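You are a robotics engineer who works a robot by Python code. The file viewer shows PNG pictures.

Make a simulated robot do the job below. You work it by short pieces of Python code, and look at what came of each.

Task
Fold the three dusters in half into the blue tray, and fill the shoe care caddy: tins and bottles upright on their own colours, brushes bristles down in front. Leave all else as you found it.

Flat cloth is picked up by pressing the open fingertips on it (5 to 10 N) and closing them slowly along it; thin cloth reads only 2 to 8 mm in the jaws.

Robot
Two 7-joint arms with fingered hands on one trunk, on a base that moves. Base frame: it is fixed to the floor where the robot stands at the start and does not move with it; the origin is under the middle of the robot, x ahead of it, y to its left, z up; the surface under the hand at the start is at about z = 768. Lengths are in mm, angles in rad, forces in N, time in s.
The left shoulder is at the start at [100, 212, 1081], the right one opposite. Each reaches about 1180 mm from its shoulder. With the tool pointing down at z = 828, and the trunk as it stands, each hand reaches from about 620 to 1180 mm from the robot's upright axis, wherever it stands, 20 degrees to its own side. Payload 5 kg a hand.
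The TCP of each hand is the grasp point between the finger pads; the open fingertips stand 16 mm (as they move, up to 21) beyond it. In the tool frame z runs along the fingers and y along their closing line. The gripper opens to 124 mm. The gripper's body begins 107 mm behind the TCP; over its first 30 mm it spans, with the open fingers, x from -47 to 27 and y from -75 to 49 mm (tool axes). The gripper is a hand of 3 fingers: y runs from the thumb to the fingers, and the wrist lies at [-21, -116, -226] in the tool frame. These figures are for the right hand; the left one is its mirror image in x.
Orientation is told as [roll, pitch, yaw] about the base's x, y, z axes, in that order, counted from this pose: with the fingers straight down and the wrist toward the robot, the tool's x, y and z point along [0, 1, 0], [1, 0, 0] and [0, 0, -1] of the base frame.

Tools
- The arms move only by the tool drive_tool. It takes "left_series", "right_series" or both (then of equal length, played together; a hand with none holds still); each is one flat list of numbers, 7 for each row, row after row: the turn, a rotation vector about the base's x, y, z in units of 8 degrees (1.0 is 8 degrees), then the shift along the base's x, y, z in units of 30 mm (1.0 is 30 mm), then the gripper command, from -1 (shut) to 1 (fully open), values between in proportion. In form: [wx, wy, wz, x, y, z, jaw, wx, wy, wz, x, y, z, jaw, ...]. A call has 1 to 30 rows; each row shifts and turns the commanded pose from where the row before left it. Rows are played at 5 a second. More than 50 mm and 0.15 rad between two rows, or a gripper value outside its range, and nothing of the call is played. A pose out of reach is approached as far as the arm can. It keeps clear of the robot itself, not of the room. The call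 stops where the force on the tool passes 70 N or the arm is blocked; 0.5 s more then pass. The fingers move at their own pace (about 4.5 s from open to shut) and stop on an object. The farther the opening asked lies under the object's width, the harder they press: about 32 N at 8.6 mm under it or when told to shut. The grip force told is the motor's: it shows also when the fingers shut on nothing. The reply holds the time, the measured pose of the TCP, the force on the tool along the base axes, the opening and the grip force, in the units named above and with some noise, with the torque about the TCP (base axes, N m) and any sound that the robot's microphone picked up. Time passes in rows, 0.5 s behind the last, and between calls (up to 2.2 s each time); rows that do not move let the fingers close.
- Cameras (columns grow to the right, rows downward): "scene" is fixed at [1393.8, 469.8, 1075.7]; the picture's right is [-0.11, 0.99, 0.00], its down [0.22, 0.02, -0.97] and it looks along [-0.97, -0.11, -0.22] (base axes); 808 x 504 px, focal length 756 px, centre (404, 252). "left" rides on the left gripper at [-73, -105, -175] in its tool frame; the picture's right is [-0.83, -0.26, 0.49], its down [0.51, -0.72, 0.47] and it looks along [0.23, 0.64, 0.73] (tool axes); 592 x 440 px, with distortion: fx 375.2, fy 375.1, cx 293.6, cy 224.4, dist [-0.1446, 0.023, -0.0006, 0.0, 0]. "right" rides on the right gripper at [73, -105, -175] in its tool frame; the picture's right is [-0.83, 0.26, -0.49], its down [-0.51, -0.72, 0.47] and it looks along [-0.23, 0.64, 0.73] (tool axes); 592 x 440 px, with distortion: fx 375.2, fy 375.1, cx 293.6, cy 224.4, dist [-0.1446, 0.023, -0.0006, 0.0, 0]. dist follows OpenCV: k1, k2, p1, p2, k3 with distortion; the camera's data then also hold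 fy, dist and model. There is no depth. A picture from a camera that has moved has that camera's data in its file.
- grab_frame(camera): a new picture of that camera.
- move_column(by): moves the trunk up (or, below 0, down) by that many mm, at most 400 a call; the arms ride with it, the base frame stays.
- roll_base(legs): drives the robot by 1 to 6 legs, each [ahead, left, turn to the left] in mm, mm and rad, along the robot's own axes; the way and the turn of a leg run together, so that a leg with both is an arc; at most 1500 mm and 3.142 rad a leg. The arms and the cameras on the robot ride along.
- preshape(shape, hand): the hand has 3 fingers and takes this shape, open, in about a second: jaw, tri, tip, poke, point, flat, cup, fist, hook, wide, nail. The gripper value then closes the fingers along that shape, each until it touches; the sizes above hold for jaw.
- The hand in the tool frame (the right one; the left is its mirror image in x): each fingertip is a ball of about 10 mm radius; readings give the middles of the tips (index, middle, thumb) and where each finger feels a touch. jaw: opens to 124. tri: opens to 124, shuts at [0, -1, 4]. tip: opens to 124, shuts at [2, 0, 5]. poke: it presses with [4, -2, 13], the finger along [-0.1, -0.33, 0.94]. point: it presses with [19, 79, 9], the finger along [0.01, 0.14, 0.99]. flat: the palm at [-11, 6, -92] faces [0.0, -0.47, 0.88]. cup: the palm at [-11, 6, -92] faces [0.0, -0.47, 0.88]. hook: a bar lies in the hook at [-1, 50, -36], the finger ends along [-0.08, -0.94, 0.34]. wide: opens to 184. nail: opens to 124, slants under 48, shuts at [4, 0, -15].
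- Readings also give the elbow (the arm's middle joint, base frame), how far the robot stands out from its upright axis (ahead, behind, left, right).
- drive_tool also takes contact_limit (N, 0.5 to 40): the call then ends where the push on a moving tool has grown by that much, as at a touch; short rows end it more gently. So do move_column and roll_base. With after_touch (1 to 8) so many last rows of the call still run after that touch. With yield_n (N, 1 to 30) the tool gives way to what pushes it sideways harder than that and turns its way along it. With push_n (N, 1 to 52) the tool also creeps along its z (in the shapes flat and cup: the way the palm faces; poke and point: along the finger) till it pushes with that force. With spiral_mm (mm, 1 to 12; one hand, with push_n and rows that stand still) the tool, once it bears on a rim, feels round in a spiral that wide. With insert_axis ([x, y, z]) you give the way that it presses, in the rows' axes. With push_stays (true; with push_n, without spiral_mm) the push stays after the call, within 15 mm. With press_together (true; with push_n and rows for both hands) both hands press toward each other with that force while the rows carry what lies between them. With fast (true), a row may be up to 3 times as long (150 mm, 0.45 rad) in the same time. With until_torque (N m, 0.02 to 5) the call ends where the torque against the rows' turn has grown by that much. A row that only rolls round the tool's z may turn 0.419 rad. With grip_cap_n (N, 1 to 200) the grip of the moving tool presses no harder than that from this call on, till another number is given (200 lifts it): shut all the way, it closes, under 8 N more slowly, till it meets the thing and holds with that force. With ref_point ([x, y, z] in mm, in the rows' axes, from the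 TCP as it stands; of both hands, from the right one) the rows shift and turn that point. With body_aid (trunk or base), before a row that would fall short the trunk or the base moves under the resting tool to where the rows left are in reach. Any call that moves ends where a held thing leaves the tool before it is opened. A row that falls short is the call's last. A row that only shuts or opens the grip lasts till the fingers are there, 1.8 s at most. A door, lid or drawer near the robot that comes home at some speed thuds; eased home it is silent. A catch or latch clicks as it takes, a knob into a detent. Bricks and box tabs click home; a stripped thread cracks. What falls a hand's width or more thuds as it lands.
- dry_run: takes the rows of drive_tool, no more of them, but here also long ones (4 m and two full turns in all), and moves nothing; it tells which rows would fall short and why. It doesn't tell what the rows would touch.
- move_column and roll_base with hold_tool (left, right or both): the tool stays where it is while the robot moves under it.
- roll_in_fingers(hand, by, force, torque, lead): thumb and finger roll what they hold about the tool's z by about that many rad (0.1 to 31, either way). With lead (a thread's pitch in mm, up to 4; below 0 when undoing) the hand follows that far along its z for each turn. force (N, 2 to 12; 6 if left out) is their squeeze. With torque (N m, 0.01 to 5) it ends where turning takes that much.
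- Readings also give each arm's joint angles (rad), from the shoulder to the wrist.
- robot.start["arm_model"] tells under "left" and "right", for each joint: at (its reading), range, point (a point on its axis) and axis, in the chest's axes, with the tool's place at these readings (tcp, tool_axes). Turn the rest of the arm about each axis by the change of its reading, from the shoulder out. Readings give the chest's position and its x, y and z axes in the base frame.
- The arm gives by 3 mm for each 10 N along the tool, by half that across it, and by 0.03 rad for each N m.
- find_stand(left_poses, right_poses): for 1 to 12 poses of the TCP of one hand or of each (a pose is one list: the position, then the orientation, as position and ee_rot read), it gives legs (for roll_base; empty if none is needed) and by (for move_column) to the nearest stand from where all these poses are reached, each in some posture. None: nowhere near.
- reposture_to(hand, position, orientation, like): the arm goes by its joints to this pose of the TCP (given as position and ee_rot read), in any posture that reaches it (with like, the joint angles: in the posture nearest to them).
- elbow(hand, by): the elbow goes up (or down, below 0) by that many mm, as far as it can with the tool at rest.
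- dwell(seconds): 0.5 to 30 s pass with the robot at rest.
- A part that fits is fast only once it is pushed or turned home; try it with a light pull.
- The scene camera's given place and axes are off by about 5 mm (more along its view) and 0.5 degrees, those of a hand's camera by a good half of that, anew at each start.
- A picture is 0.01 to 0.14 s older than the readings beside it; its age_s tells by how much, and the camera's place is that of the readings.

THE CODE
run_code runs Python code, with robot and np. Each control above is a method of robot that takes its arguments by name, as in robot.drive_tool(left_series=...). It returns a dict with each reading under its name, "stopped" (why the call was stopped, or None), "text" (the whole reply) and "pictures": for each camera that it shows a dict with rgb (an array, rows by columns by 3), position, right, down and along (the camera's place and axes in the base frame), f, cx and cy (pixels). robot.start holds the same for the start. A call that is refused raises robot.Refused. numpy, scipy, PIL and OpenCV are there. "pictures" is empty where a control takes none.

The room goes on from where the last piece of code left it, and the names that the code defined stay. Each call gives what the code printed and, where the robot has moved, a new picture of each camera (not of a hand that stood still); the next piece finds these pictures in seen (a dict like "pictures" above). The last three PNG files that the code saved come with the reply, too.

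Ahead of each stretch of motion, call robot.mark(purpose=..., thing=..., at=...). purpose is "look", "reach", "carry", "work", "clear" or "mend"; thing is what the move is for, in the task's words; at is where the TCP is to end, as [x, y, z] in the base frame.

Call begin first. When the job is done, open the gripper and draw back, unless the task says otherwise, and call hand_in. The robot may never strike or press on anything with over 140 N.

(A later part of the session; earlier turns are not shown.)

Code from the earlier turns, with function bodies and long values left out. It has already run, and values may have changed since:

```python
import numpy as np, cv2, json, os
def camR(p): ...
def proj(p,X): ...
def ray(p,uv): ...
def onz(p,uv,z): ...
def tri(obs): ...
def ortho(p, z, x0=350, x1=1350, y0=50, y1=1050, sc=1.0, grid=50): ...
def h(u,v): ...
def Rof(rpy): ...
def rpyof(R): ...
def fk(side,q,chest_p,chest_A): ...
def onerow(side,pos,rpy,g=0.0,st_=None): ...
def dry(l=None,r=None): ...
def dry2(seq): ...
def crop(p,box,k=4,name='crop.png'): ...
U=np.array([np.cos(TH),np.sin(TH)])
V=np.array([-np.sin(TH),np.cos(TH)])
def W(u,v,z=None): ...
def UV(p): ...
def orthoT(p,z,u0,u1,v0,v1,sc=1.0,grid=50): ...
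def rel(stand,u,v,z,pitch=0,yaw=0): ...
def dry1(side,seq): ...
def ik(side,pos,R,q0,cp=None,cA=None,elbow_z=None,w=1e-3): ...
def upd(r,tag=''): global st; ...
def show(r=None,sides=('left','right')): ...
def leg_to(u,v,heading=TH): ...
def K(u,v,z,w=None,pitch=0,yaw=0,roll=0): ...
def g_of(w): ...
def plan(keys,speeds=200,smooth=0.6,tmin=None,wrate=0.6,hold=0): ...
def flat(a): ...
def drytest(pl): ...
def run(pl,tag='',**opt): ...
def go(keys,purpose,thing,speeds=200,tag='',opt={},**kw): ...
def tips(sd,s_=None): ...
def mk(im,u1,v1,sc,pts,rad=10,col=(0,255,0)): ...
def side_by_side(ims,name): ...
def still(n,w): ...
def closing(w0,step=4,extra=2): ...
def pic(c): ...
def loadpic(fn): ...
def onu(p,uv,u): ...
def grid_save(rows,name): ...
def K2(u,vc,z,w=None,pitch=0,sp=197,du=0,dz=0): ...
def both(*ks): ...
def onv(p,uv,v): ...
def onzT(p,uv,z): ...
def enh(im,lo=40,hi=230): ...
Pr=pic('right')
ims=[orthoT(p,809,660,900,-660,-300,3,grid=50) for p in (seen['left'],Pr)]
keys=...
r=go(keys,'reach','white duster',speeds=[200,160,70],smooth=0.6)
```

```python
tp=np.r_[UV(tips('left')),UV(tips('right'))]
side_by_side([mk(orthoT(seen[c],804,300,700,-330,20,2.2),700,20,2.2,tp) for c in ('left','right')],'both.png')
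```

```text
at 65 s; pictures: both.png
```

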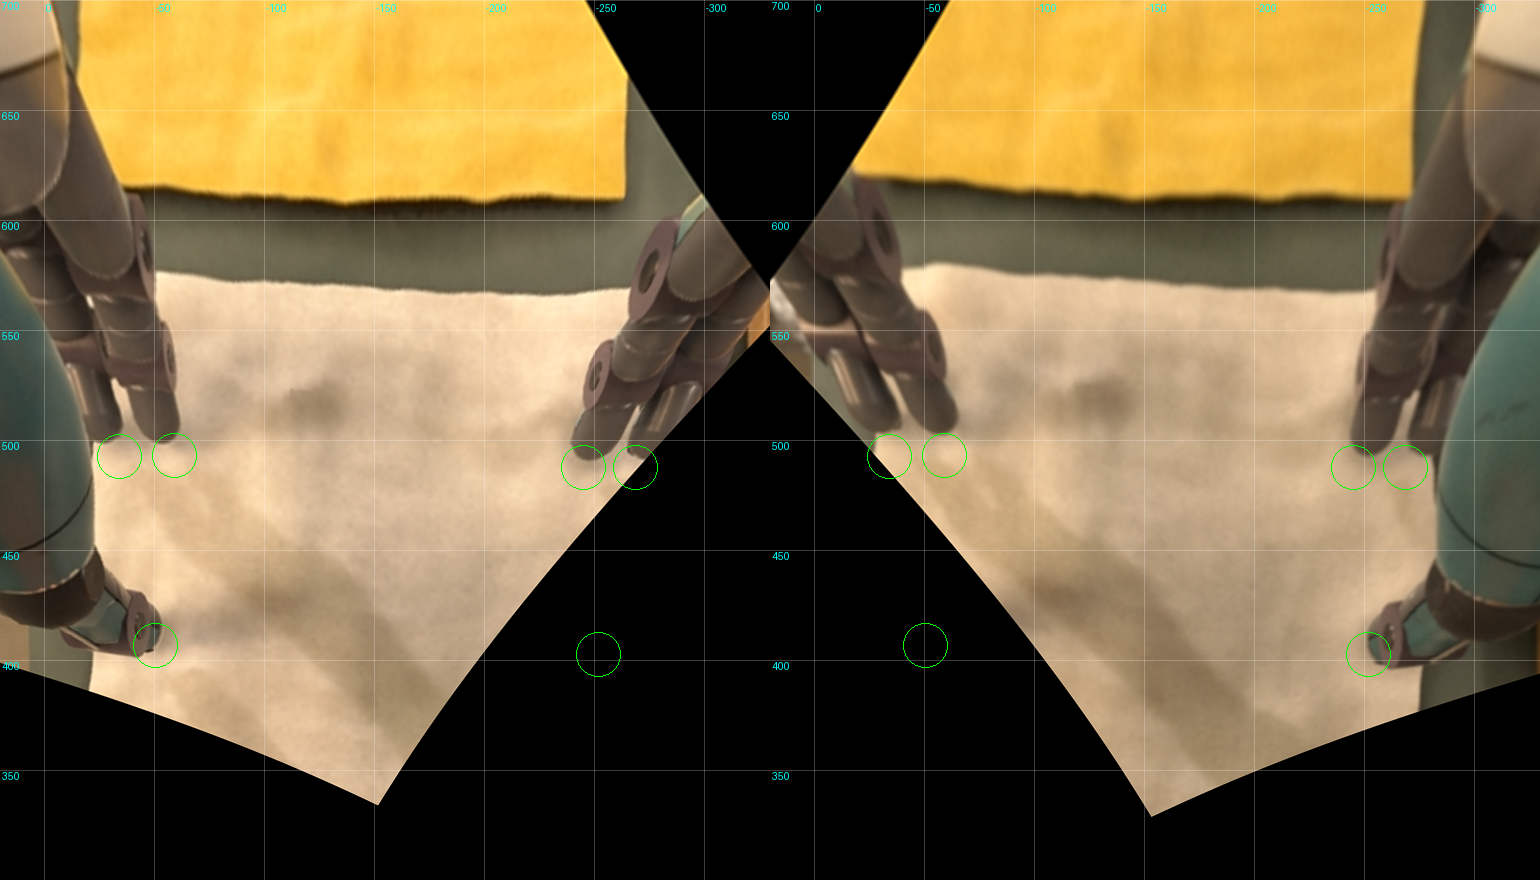

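```python
def shiftrows(a,du=0,dv=0,dz=0,n=3):
    a=a.copy(); d=np.r_[du*U+dv*V,dz]/30/n; a[:n,3:6]+=d; return a
robot.mark(purpose='work',thing='white duster',at=flat(W(451,-51,818)))
rows=np.r_[still(8,66),closing(66,extra=1)]
r=run({'left':rows,'right':shiftrows(rows,du=-3,n=2)},push_n=7)
show(r)
```

```text
t 71.2 stopped stopped in row 15 (right hand): the held thing left the tool; the commanded pose is now the measured one base [201.7, 360.4, 0.091] chest [281.8, 368.6, 1092.5]
  left uvz [451.1 -51.6] 819.2 rpy [ 0.003 -0.002  0.004] F [-1.5, 0.0, 2.3] w 41.6 grip 0.1
     q [1.881, 1.223, -1.255, 1.899, 1.045, -1.115, 0.749] elbow uvz [-36. 209.] 1029.0 tips [[-8.5, 30.1, 4.6], [16.2, 30.3, 4.4], [-0.6, -34.0, 3.7]]
  right uvz [ 441.4 -252.8] 818.9 rpy [ 0.004 -0.007 -0.005] F [-3.4, -0.4, 6.2] w 35.6 grip 0.1
     q [2.131, 0.197, -1.564, 1.681, 0.846, -1.52, 1.506] elbow uvz [ 251. -710.] 1044.9 tips [[8.2, 28.0, 5.5], [-14.4, 29.3, 4.7], [0.2, -30.3, 3.8]]
   left_mean force [1.67, 0.05, 6.21]
   right_mean force [0.34, 0.14, 5.49]
at 71 s; pictures: scene, right, left
```

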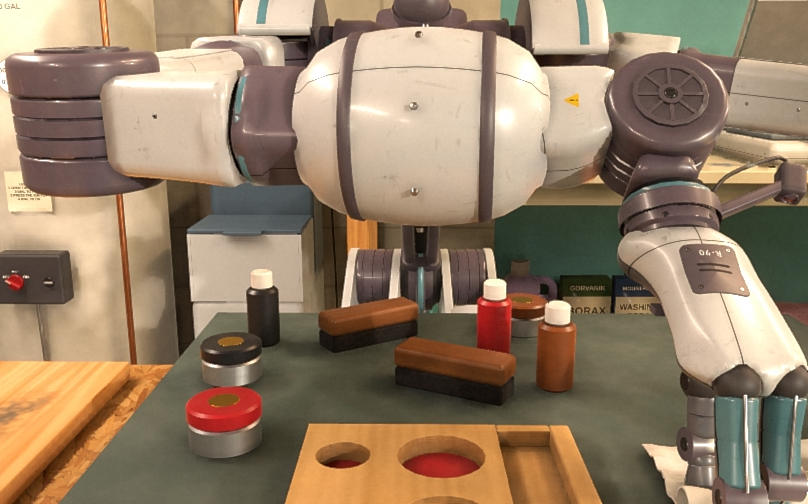

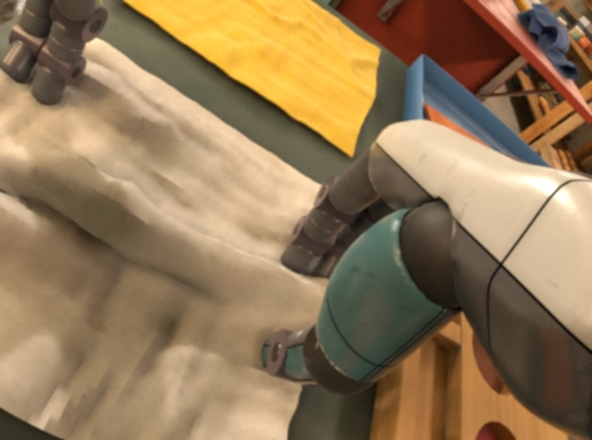

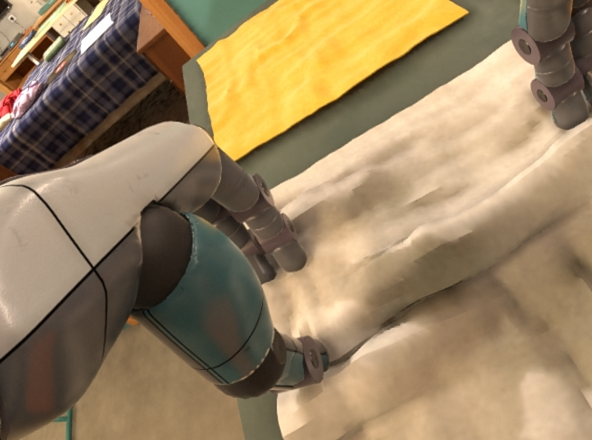

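```python
robot.mark(purpose='work',thing='white duster',at=flat(W(451,-51,818)))
rl=np.r_[still(2,41.6),closing(40,extra=1)]; rr=np.r_[still(3,35.6),closing(36,extra=1)]
print(len(rl),len(rr))
r=run({'left':rl,'right':rr},push_n=7)
show(r)
```

```text
13 13
t 76.8 stopped None base [201.7, 360.3, 0.091] chest [281.7, 368.1, 1092.6]
  left uvz [450.9 -51. ] 817.5 rpy [ 0.003 -0.002  0.004] F [-1.6, 1.6, 6.5] w 6.5 grip 32.2
     q [1.874, 1.225, -1.253, 1.897, 1.042, -1.112, 0.749] elbow uvz [-36. 209.] 1027.9 tips [[-11.9, 9.3, 3.5], [15.1, 11.6, 2.8], [-1.9, -7.8, 2.3]]
  right uvz [ 443.5 -254.8] 817.8 rpy [ 0.003 -0.008 -0.01 ] F [2.0, -5.0, 8.6] w 6.2 grip 32.1
     q [2.128, 0.197, -1.562, 1.677, 0.841, -1.52, 1.506] elbow uvz [ 251. -711.] 1044.1 tips [[10.4, 12.6, 4.4], [-14.5, 8.2, 2.6], [2.1, -6.2, 0.7]]
   left_mean force [0.42, -0.18, 6.49]
   left_touch [[-12.7, 10.2, 15.1], None, None]
   right_mean force [1.78, 0.19, 6.81]
at 77 s; pictures: scene, right, left
```

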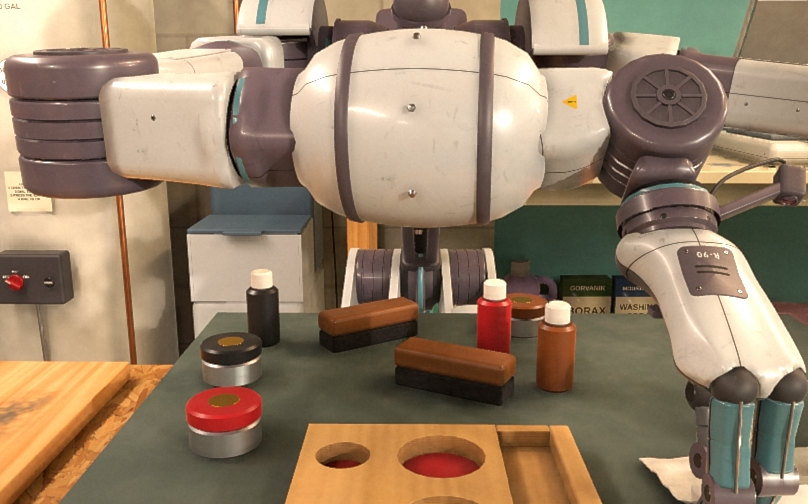

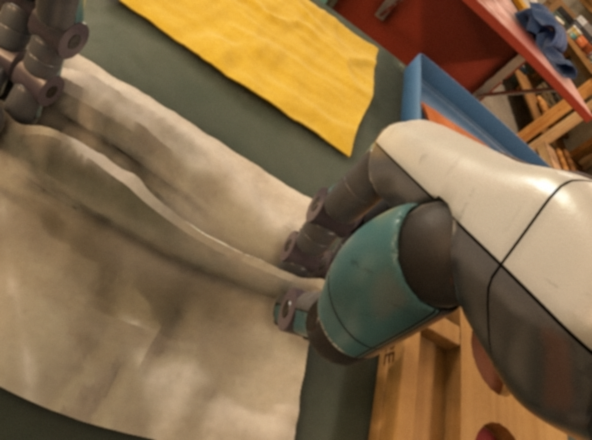

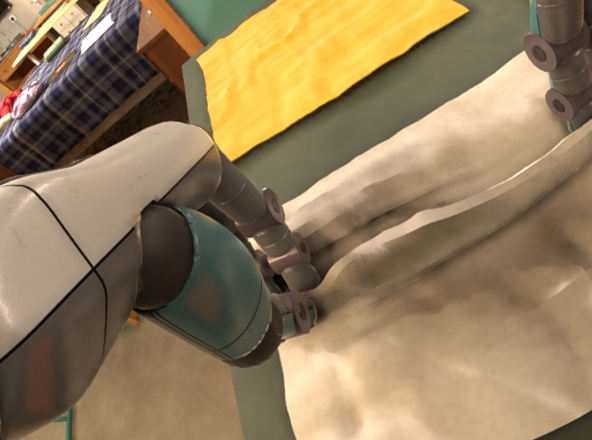

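```python
tp=np.r_[UV(tips('left')),UV(tips('right'))]
side_by_side([mk(orthoT(seen[c],804,300,640,-330,20,2.2),640,20,2.2,tp) for c in ('left','right')],'both.png')
side_by_side([crop(seen['left'],(220,180,420,380),4,'t.png'),crop(seen['right'],(0,20,200,220),4,'t.png')],'c2.png'); os.remove('t.png')
print(onzT(seen['scene'],(639,459),804))
```

```text
[ 366.7 -279.3]
at 77 s; pictures: both.png, c2.png
```

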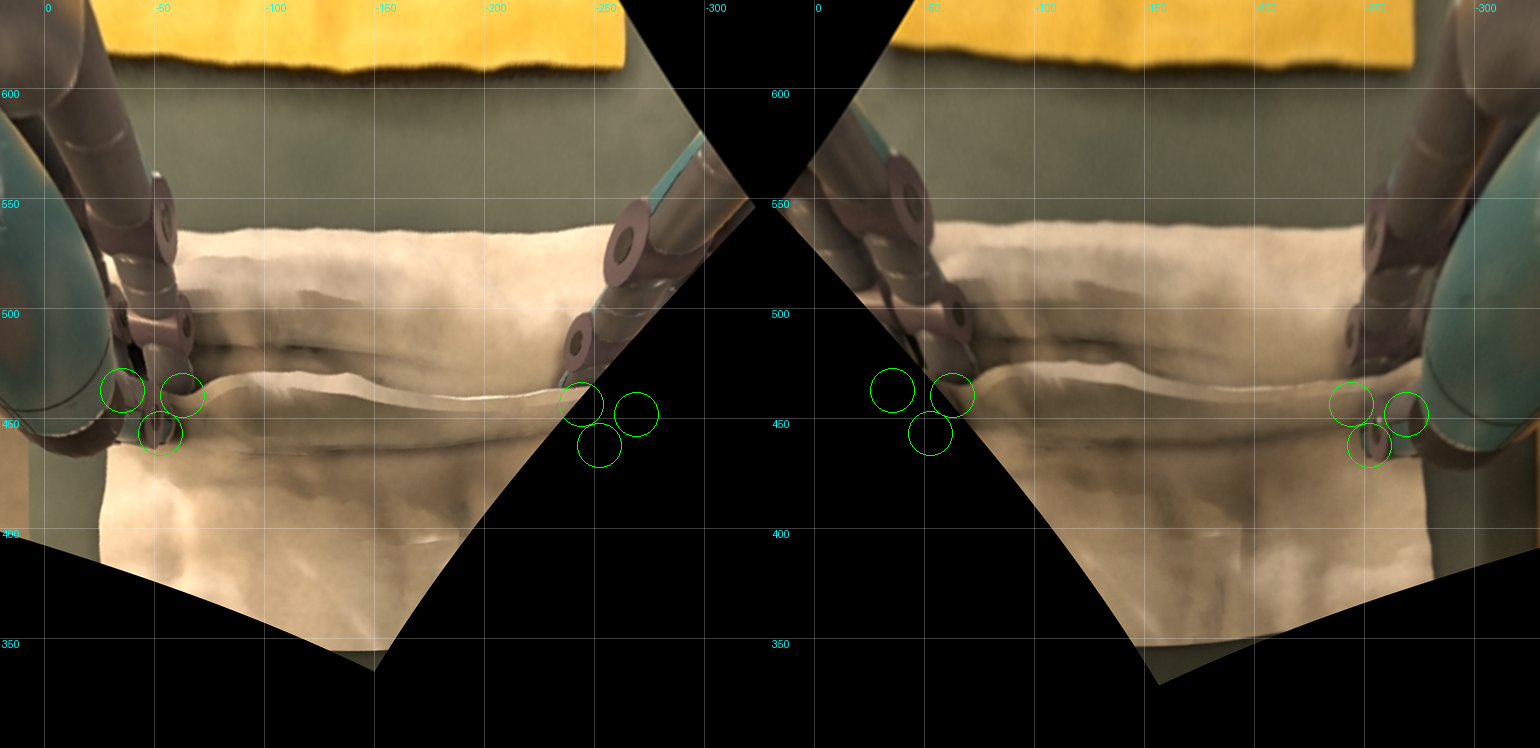

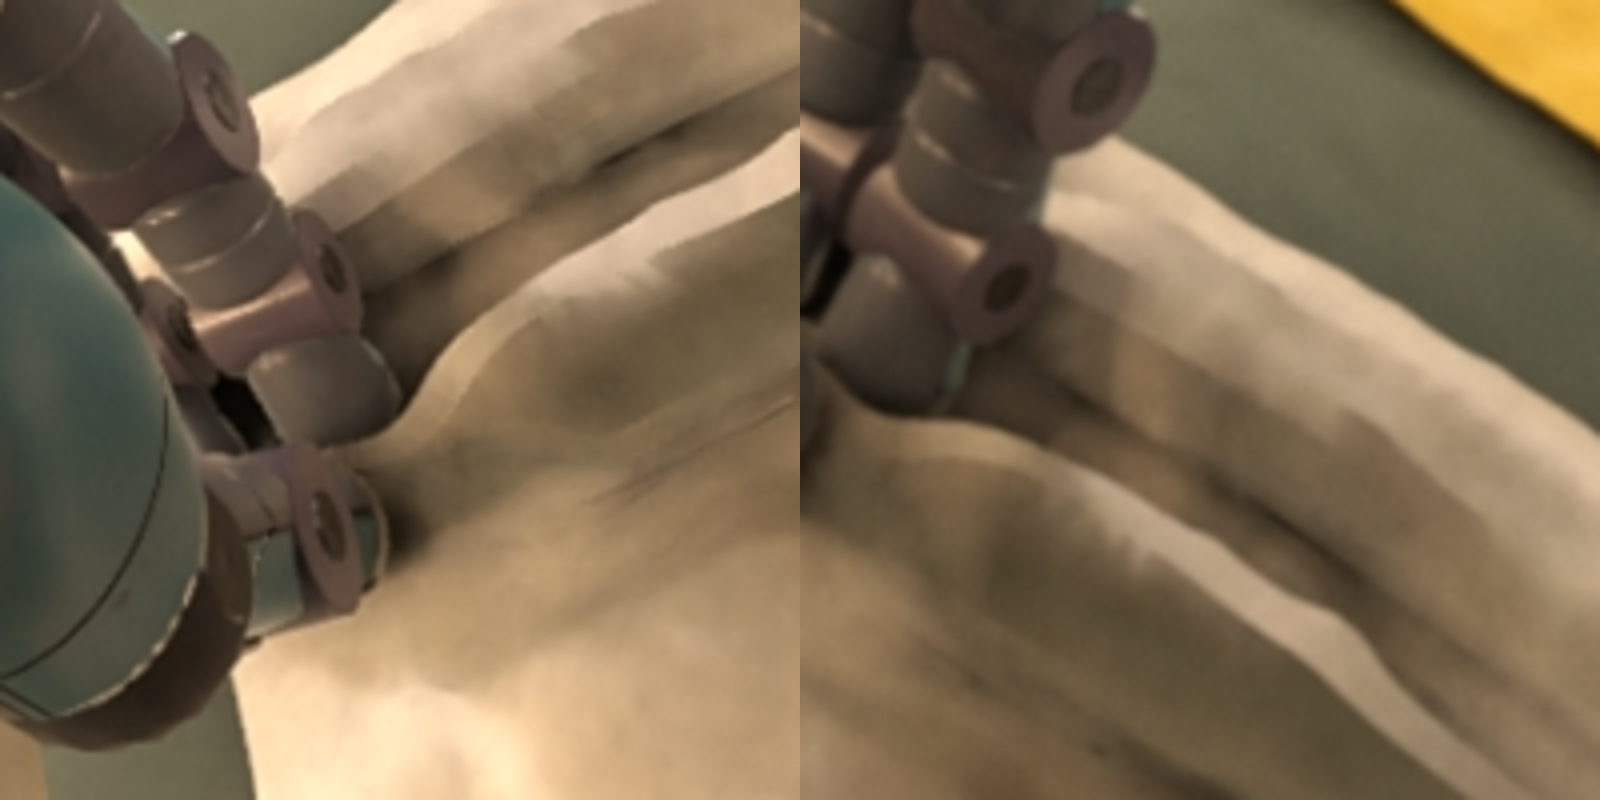

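```python
r=go({'left':[K(451,-52,868,0)],'right':[K(444,-253,868,0)]},'work','white duster',speeds=[45])
show(r)
```

```text
t 79.4 stopped None base [201.8, 360.4, 0.091] chest [283.4, 368.9, 1091.5]
  left uvz [452.3 -52. ] 863.9 rpy [0.003 0.    0.004] F [0.0, -0.7, -0.2] w 1.1 grip 31.7
     q [1.925, 1.22, -1.206, 1.901, 1.098, -1.192, 0.717] elbow uvz [-32. 209.] 1036.8 tips [[-10.2, 7.9, 3.6], [15.8, 9.1, 4.3], [1.9, -7.4, 1.9]]
  right uvz [ 443.7 -251.3] 863.7 rpy [0.002 0.007 0.003] F [-0.3, 0.7, 0.0] w 0.3 grip 31.9
     q [2.18, 0.194, -1.518, 1.674, 0.913, -1.553, 1.466] elbow uvz [ 253. -710.] 1067.9 tips [[8.4, 11.0, 6.0], [-16.3, 8.3, 3.0], [-1.2, -3.1, 0.5]]
at 79 s; pictures: scene, right, left
```

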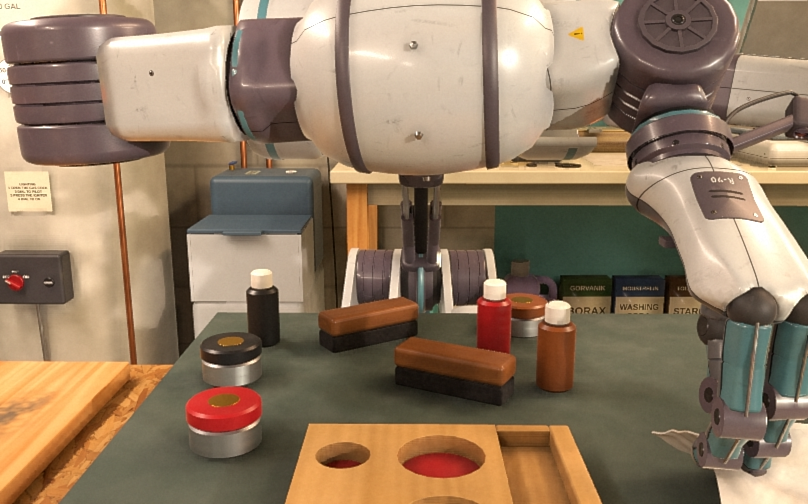

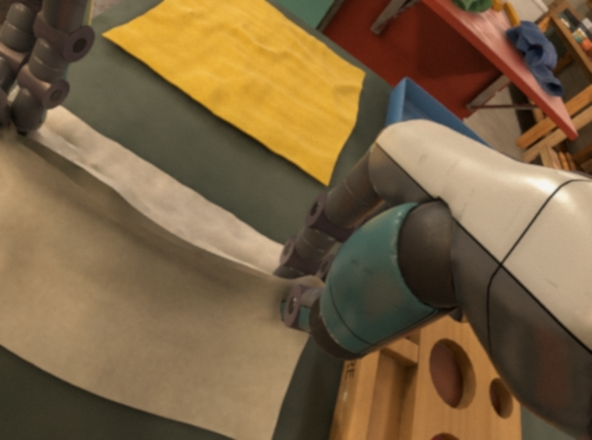

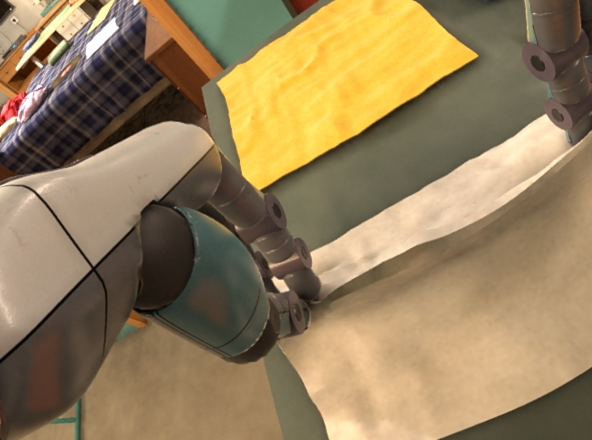

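```python
tp=np.r_[UV(tips('left')),UV(tips('right'))]
side_by_side([mk(orthoT(seen[c],805,300,640,-330,20,2.2),640,20,2.2,tp) for c in ('left','right')],'both.png')
side_by_side([crop(seen['left'],(220,180,420,380),4,'t.png'),crop(seen['right'],(0,20,200,220),4,'t.png')],'c2.png'); 
side_by_side([crop(seen['right'],(200,180,400,380),4,'t.png'),crop(seen['left'],(392,20,592,220),4,'t.png')],'c3.png'); os.remove('t.png')
```

```text
at 79 s; pictures: both.png, c2.png, c3.png
```

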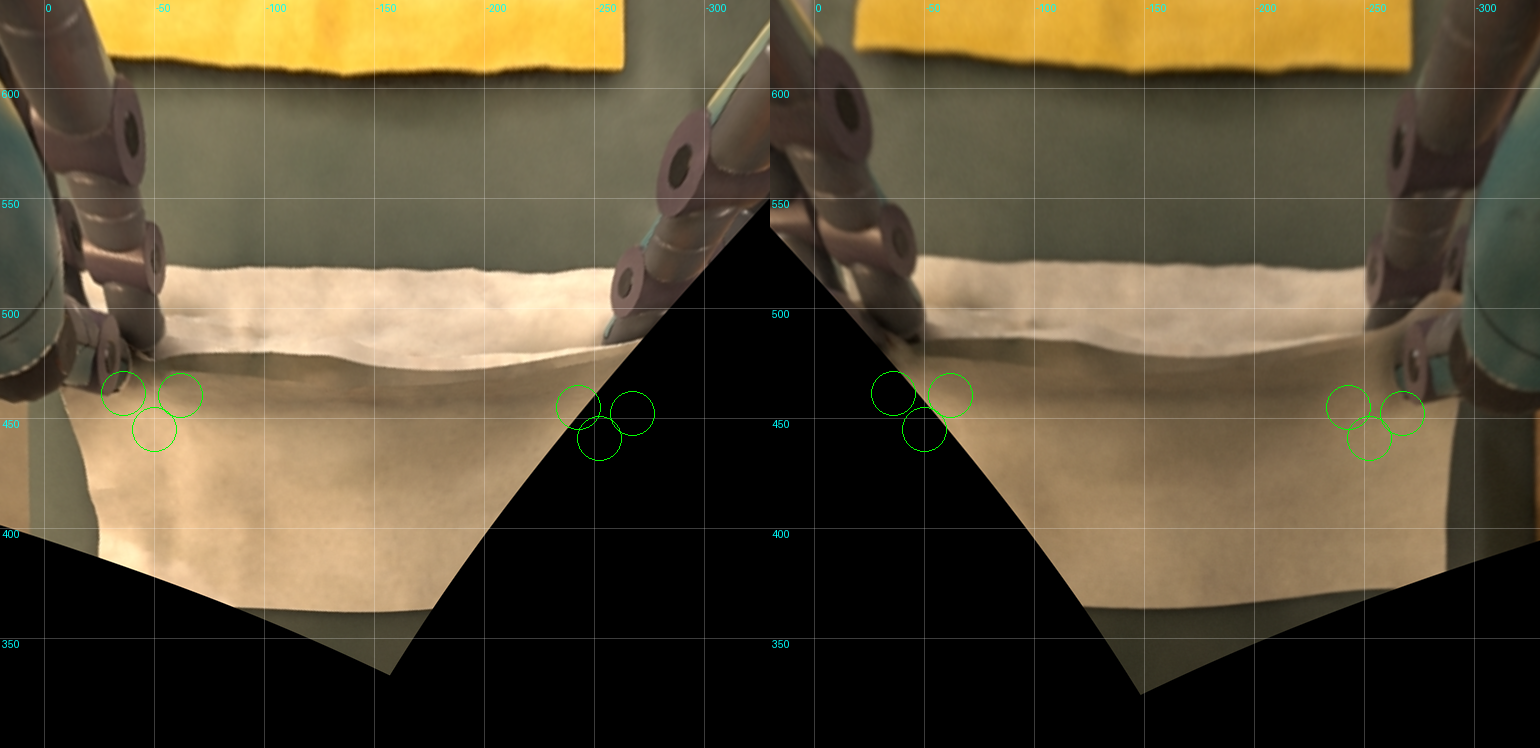

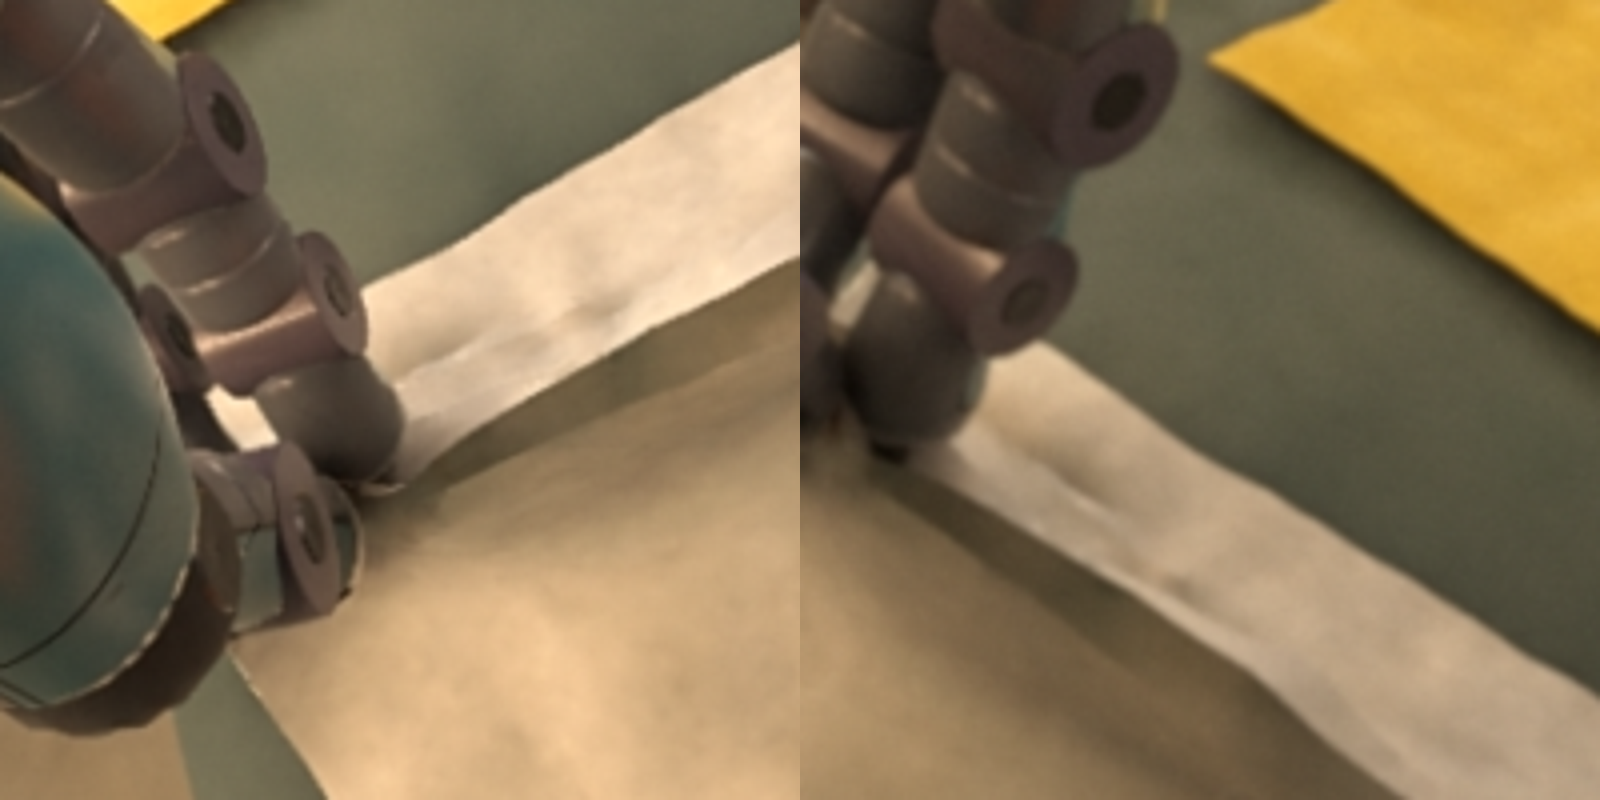

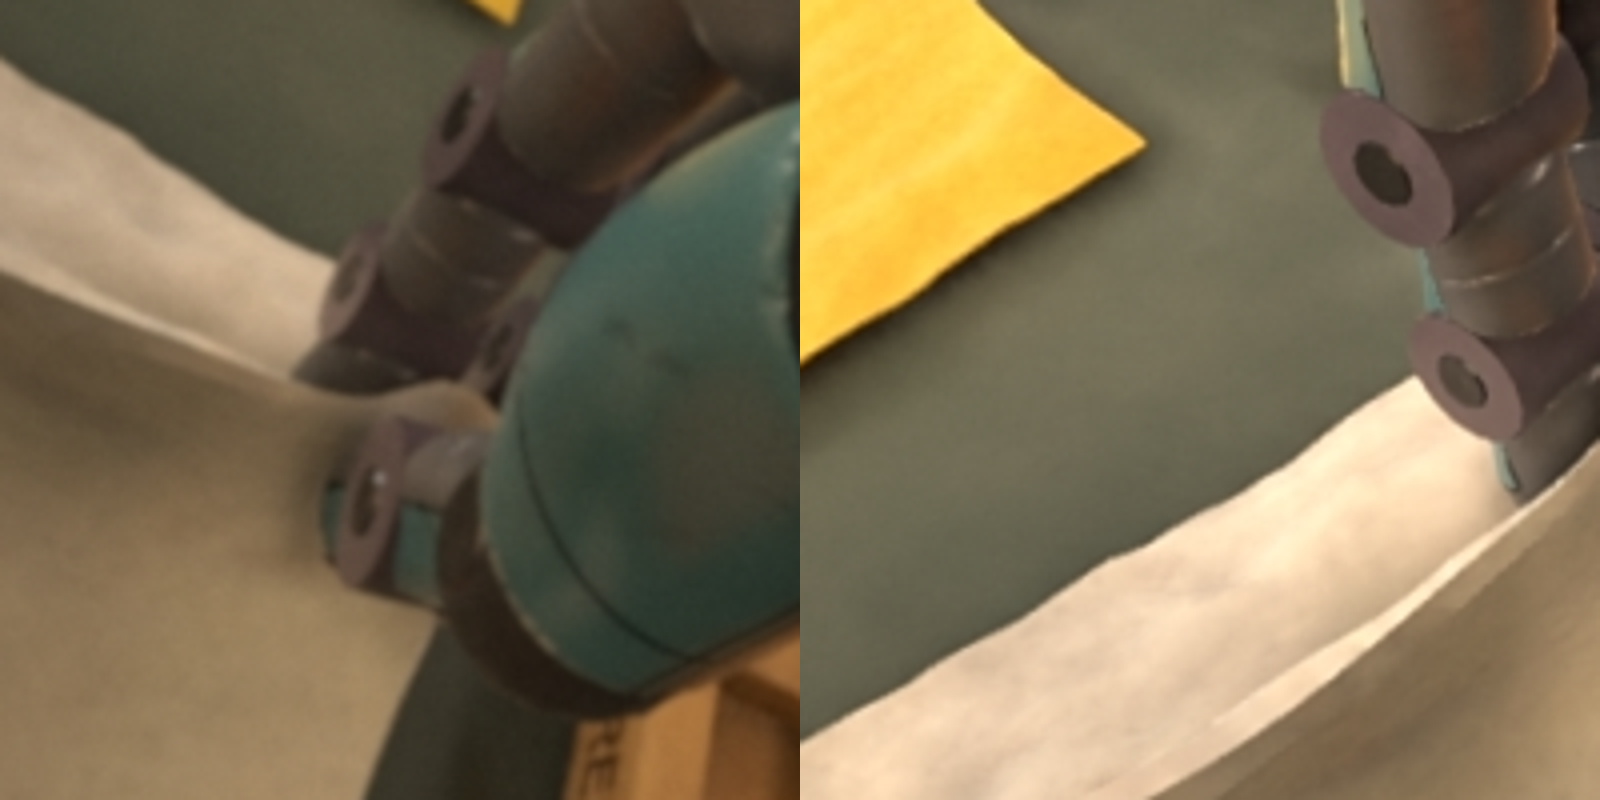

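```python
r=go({'left':[K(452,-54,858,28),K(452,-55,838,28)]},'mend','white duster',speeds=[20,40],tmin=[0.9,0.4],smooth=0.4)
show(r,['left'])
Pr=pic('right')
Pl=pic('left')
side_by_side([crop(Pl,(220,180,420,380),4,'t.png'),crop(Pr,(0,60,200,260),4,'t.png')],'c2.png'); os.remove('t.png')
```

```text
t 82.8 stopped None base [201.7, 360.4, 0.091] chest [282.6, 368.9, 1092.4]
  left uvz [451.5 -55.1] 838.4 rpy [-0.002  0.    -0.001] F [0.0, -0.1, 0.0] w 28.1 grip 0.0
     q [1.904, 1.222, -1.241, 1.902, 1.073, -1.143, 0.737] elbow uvz [-34. 209.] 1034.0 tips [[-8.1, 24.2, 4.8], [14.3, 23.4, 5.5], [-0.9, -24.2, 3.9]]
at 83 s; pictures: scene, left, c2.png
```

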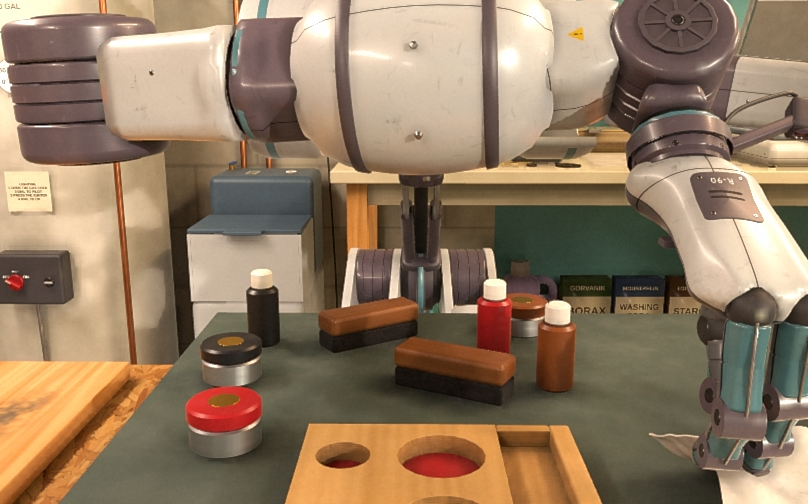

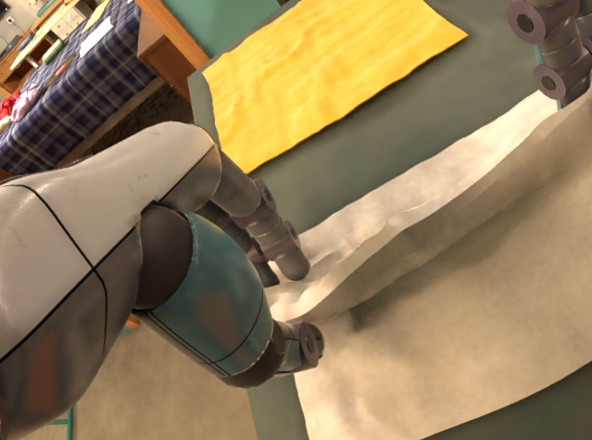

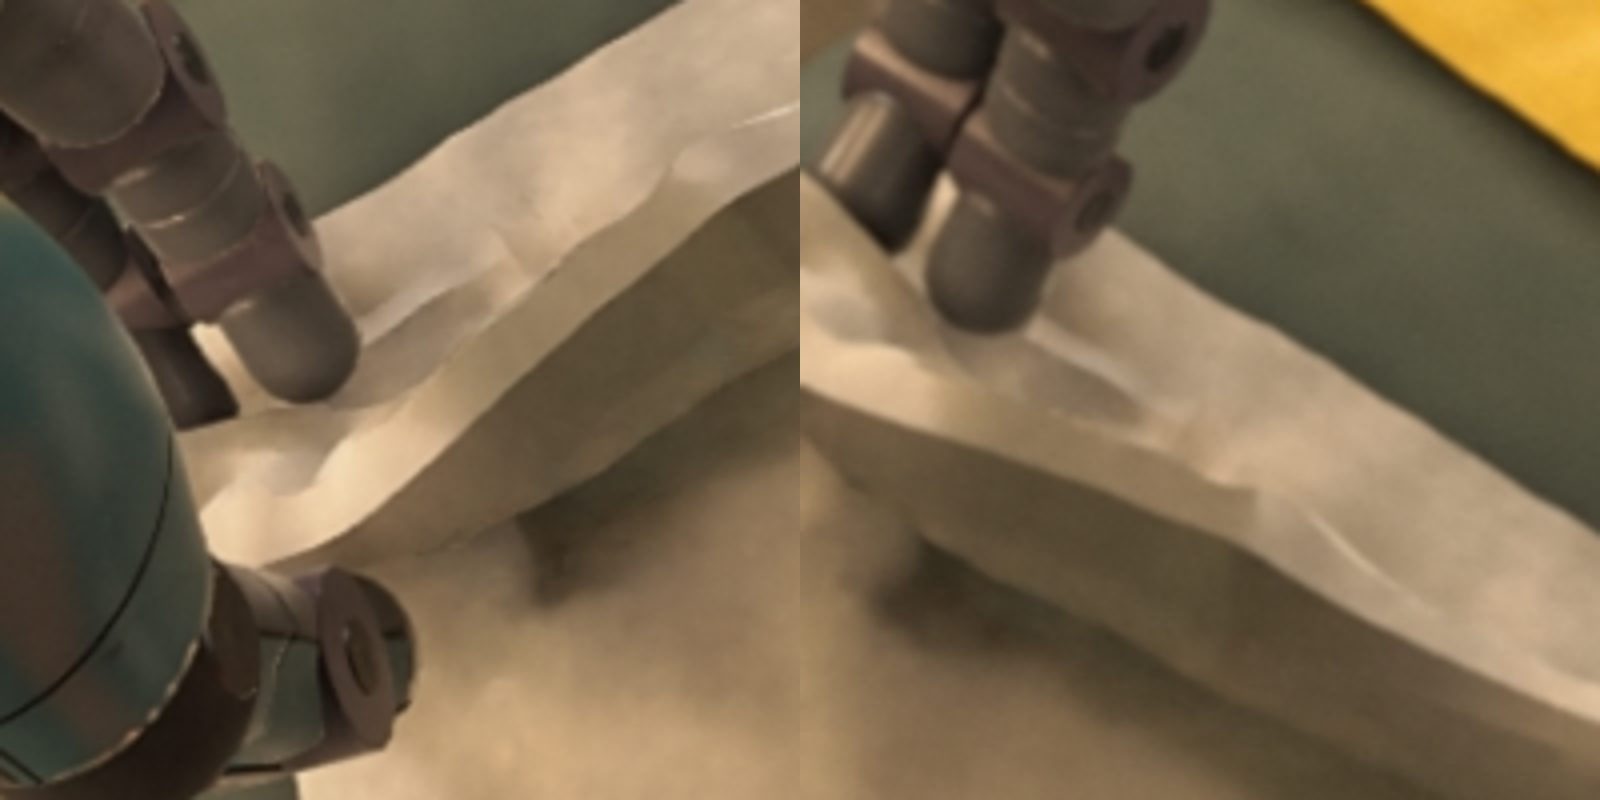

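```python
robot.mark(purpose='mend',thing='white duster',at=flat(W(452,-55,827)))
rows=shiftrows(np.r_[still(2,28),closing(28,extra=1)],dz=-11.5,n=2)
r=run({'left':rows}); show(r,['left'])
if not r['stopped']:
    r=go({'left':[K(451,-55,880,0),K(449,-54,915,0)],'right':[K(445,-251,880,0),K(446,-252,915,0)]},'work','white duster',speeds=[60,70])
    show(r)
```

```text
t 86.6 stopped None base [201.8, 360.4, 0.091] chest [282.8, 369.0, 1092.4]
  left uvz [451.7 -55.3] 826.5 rpy [-0.002  0.    -0.001] F [0.0, -0.3, 0.0] w 4.3 grip 32.0
     q [1.887, 1.222, -1.244, 1.902, 1.058, -1.126, 0.742] elbow uvz [-35. 209.] 1029.8 tips [[-2.7, 11.5, 3.8], [15.5, 9.0, 3.4], [1.9, -8.2, 2.0]]
   left_mean force [0.03, 0.01, -0.06]
   right_mean force [-0.12, 0.15, -0.13]
t 88.9 stopped None base [201.8, 360.4, 0.091] chest [283.5, 369.0, 1091.4]
  left uvz [448.6 -53.4] 914.8 rpy [-0.002  0.    -0.003] F [0.1, -0.3, -0.2] w 3.8 grip 32.0
     q [1.997, 1.218, -1.182, 1.902, 1.162, -1.262, 0.689] elbow uvz [-29. 208.] 1052.1 tips [[-3.8, 10.8, 3.4], [15.7, 8.0, 3.8], [1.9, -8.2, 2.0]]
  right uvz [ 446.1 -251.5] 915.0 rpy [-0.005 -0.002  0.002] F [-0.2, 0.6, -0.1] w 0.3 grip 32.0
     q [2.238, 0.187, -1.477, 1.66, 0.963, -1.593, 1.435] elbow uvz [ 253. -707.] 1096.9 tips [[10.9, 11.1, 5.1], [-16.3, 8.3, 3.0], [-0.1, -3.6, -0.1]]
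at 89 s; pictures: scene, right, left
```

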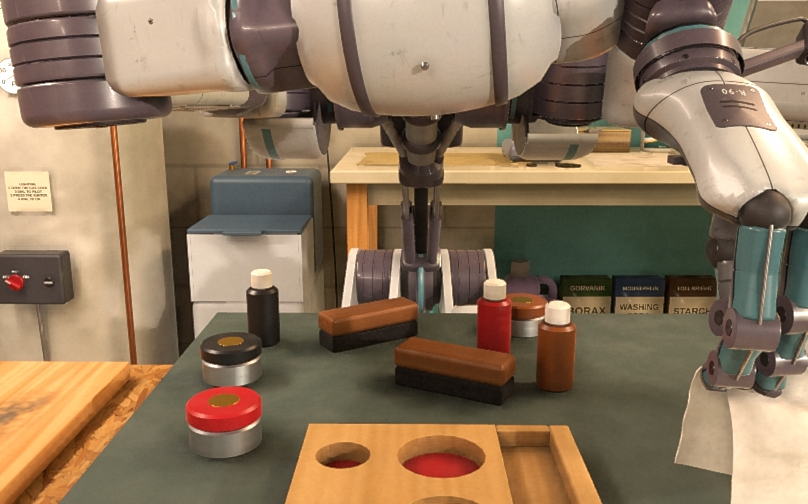

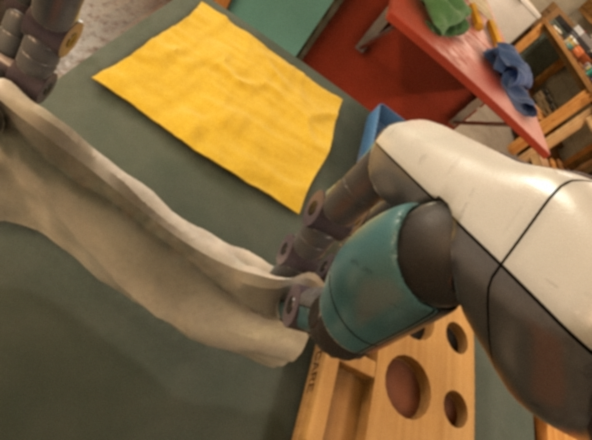

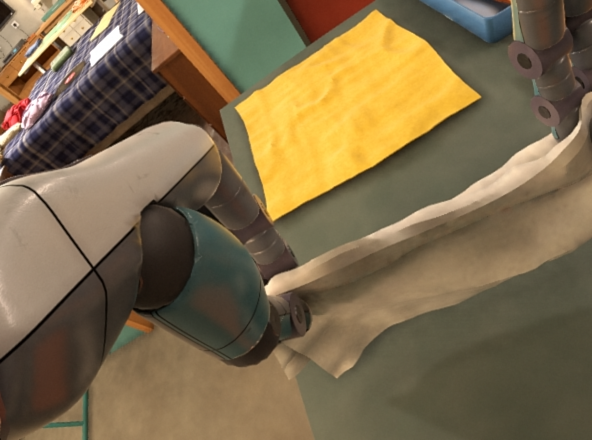

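```python
r=go(both(K2(455,-158,988,0,-.05,sp=198),K2(795,-481,985,0,-.42,sp=198)),'carry','white duster',speeds=[100,170],smooth=0.8)
show(r)
```

```text
t 94.6 stopped None base [201.7, 360.4, 0.091] chest [282.9, 369.2, 1092.7]
  left uvz [ 795.2 -381.9] 984.8 rpy [ 0.004 -0.419 -0.001] F [0.0, -0.1, -0.1] w 3.5 grip 31.8
     q [2.133, 0.316, -1.257, 1.038, 0.625, -0.981, 0.841] elbow uvz [ 241. -113.] 1058.0 tips [[-3.8, 10.8, 3.4], [15.7, 8.0, 3.8], [1.9, -8.2, 2.0]]
  right uvz [ 795.  -580.3] 985.5 rpy [ 0.002 -0.42  -0.003] F [-0.4, 0.6, 0.0] w 0.0 grip 31.9
     q [2.225, 0.456, -1.454, 1.087, 0.785, -0.871, 0.876] elbow uvz [ 221. -831.] 1093.0 tips [[8.7, 10.7, 6.0], [-15.7, 7.8, 3.8], [-1.3, -3.5, 0.7]]
at 95 s; pictures: scene, right, left
```

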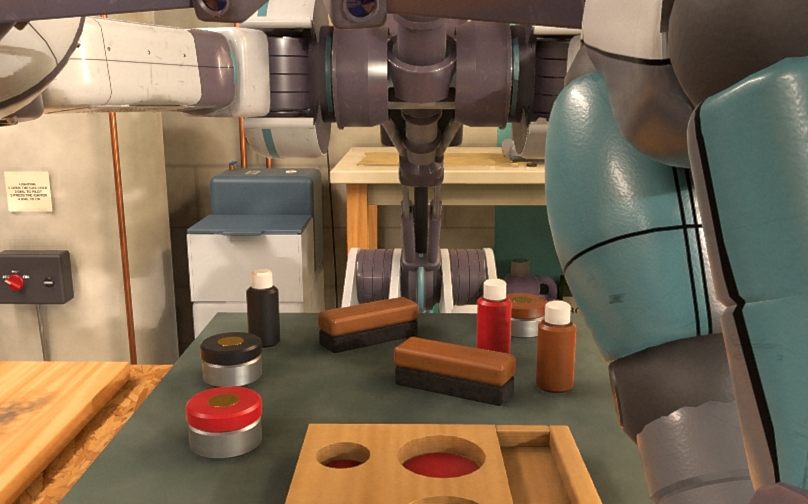

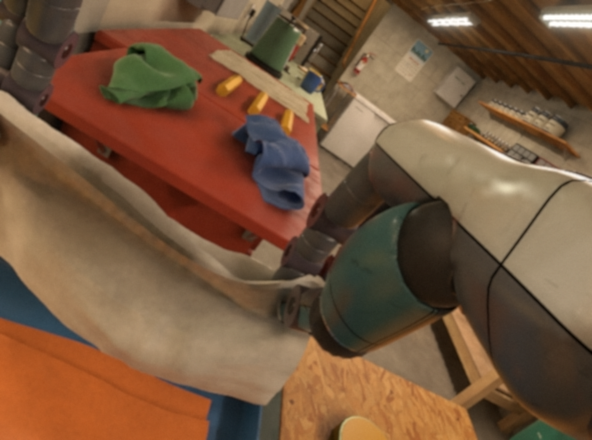

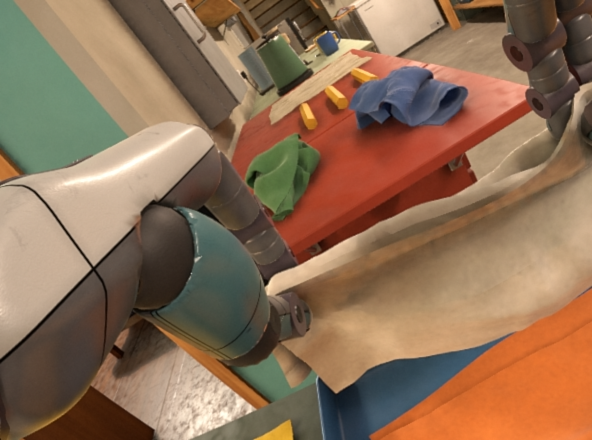

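```python
for c,q in (('left',(336,392)),('left',(294,388)),('left',(400,358)),('left',(500,338)),('right',(264,405)),('right',(150,374)),('right',(60,325))):
    print(c,q,[tuple(onu(seen[c],q,u)[1:]) for u in (795,810,825,840)])
side_by_side([crop(seen['left'],(230,140,592,440),2,'t.png'),crop(seen['right'],(0,140,362,440),2,'t.png')],'c2.png'); os.remove('t.png')
```

```text
left (336, 392) [(np.float64(-362.7), np.float64(900.1)), (np.float64(-354.3), np.float64(881.8)), (np.float64(-345.9), np.float64(863.6)), (np.float64(-337.5), np.float64(845.4))]
left (294, 388) [(np.float64(-342.0), np.float64(921.5)), (np.float64(-331.8), np.float64(905.2)), (np.float64(-321.5), np.float64(888.9)), (np.float64(-311.3), np.float64(872.6))]
left (400, 358) [(np.float64(-413.8), np.float64(903.5)), (np.float64(-410.0), np.float64(885.5)), (np.float64(-406.2), np.float64(867.6)), (np.float64(-402.4), np.float64(849.7))]
left (500, 338) [(np.float64(-476.8), np.float64(875.2)), (np.float64(-478.7), np.float64(854.7)), (np.float64(-480.6), np.float64(834.3)), (np.float64(-482.4), np.float64(813.8))]
right (264, 405) [(np.float64(-615.7), np.float64(892.3)), (np.float64(-625.4), np.float64(873.4)), (np.float64(-635.1), np.float64(854.5)), (np.float64(-644.8), np.float64(835.6))]
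right (150, 374) [(np.float64(-535.0), np.float64(871.4)), (np.float64(-537.5), np.float64(850.6)), (np.float64(-540.0), np.float64(829.8)), (np.float64(-542.5), np.float64(809.0))]
right (60, 325) [(np.float64(-466.3), np.float64(875.1)), (np.float64(-462.7), np.float64(854.7)), (np.float64(-459.0), np.float64(834.2)), (np.float64(-455.3), np.float64(813.8))]
at 95 s; pictures: c2.png
```

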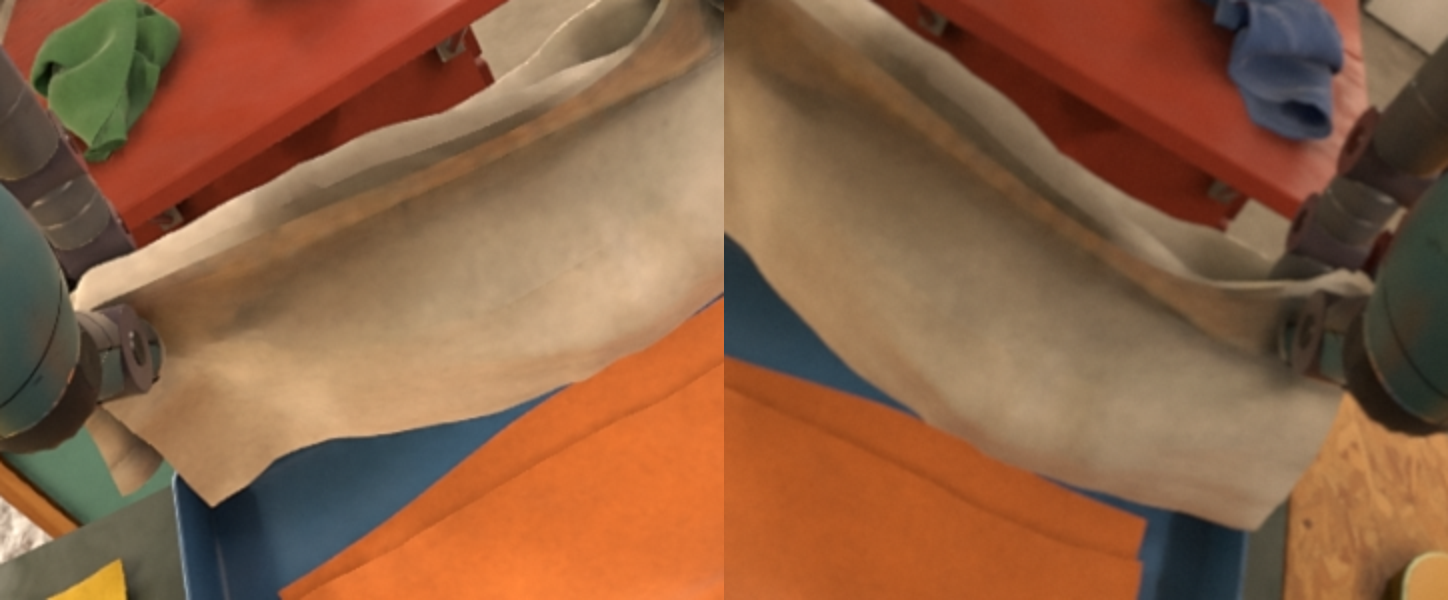

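```python
r=go(both(K2(836,-484,940,0,-.42,sp=198),K2(834,-484,921,0,-.42,sp=198),K2(790,-484,876,0,-.52,sp=198),K2(746,-484,837,0,-.6,sp=198)),'carry','white duster',speeds=[80,50,70,60],smooth=0.6)
show(r)
```

```text
t 99.7 stopped None base [201.7, 360.4, 0.091] chest [283.0, 368.9, 1092.7]
  left uvz [ 746.1 -385.4] 837.5 rpy [-0.009 -0.595  0.002] F [-0.1, 0.1, 0.1] w 3.5 grip 32.3
     q [1.885, 0.44, -1.302, 1.328, 0.154, -0.906, 1.237] elbow uvz [204. -56.] 948.1 tips [[-3.8, 10.8, 3.4], [15.7, 8.0, 3.8], [1.9, -8.2, 2.0]]
  right uvz [ 746.2 -583.7] 836.5 rpy [ 0.    -0.599 -0.003] F [-0.4, 0.9, 0.5] w 0.0 grip 31.8
     q [1.965, 0.586, -1.442, 1.368, 0.213, -0.81, 1.314] elbow uvz [ 184. -887.] 984.9 tips [[8.7, 10.7, 6.0], [-15.7, 7.8, 3.8], [-1.3, -3.5, 0.7]]
at 100 s; pictures: scene, right, left
```

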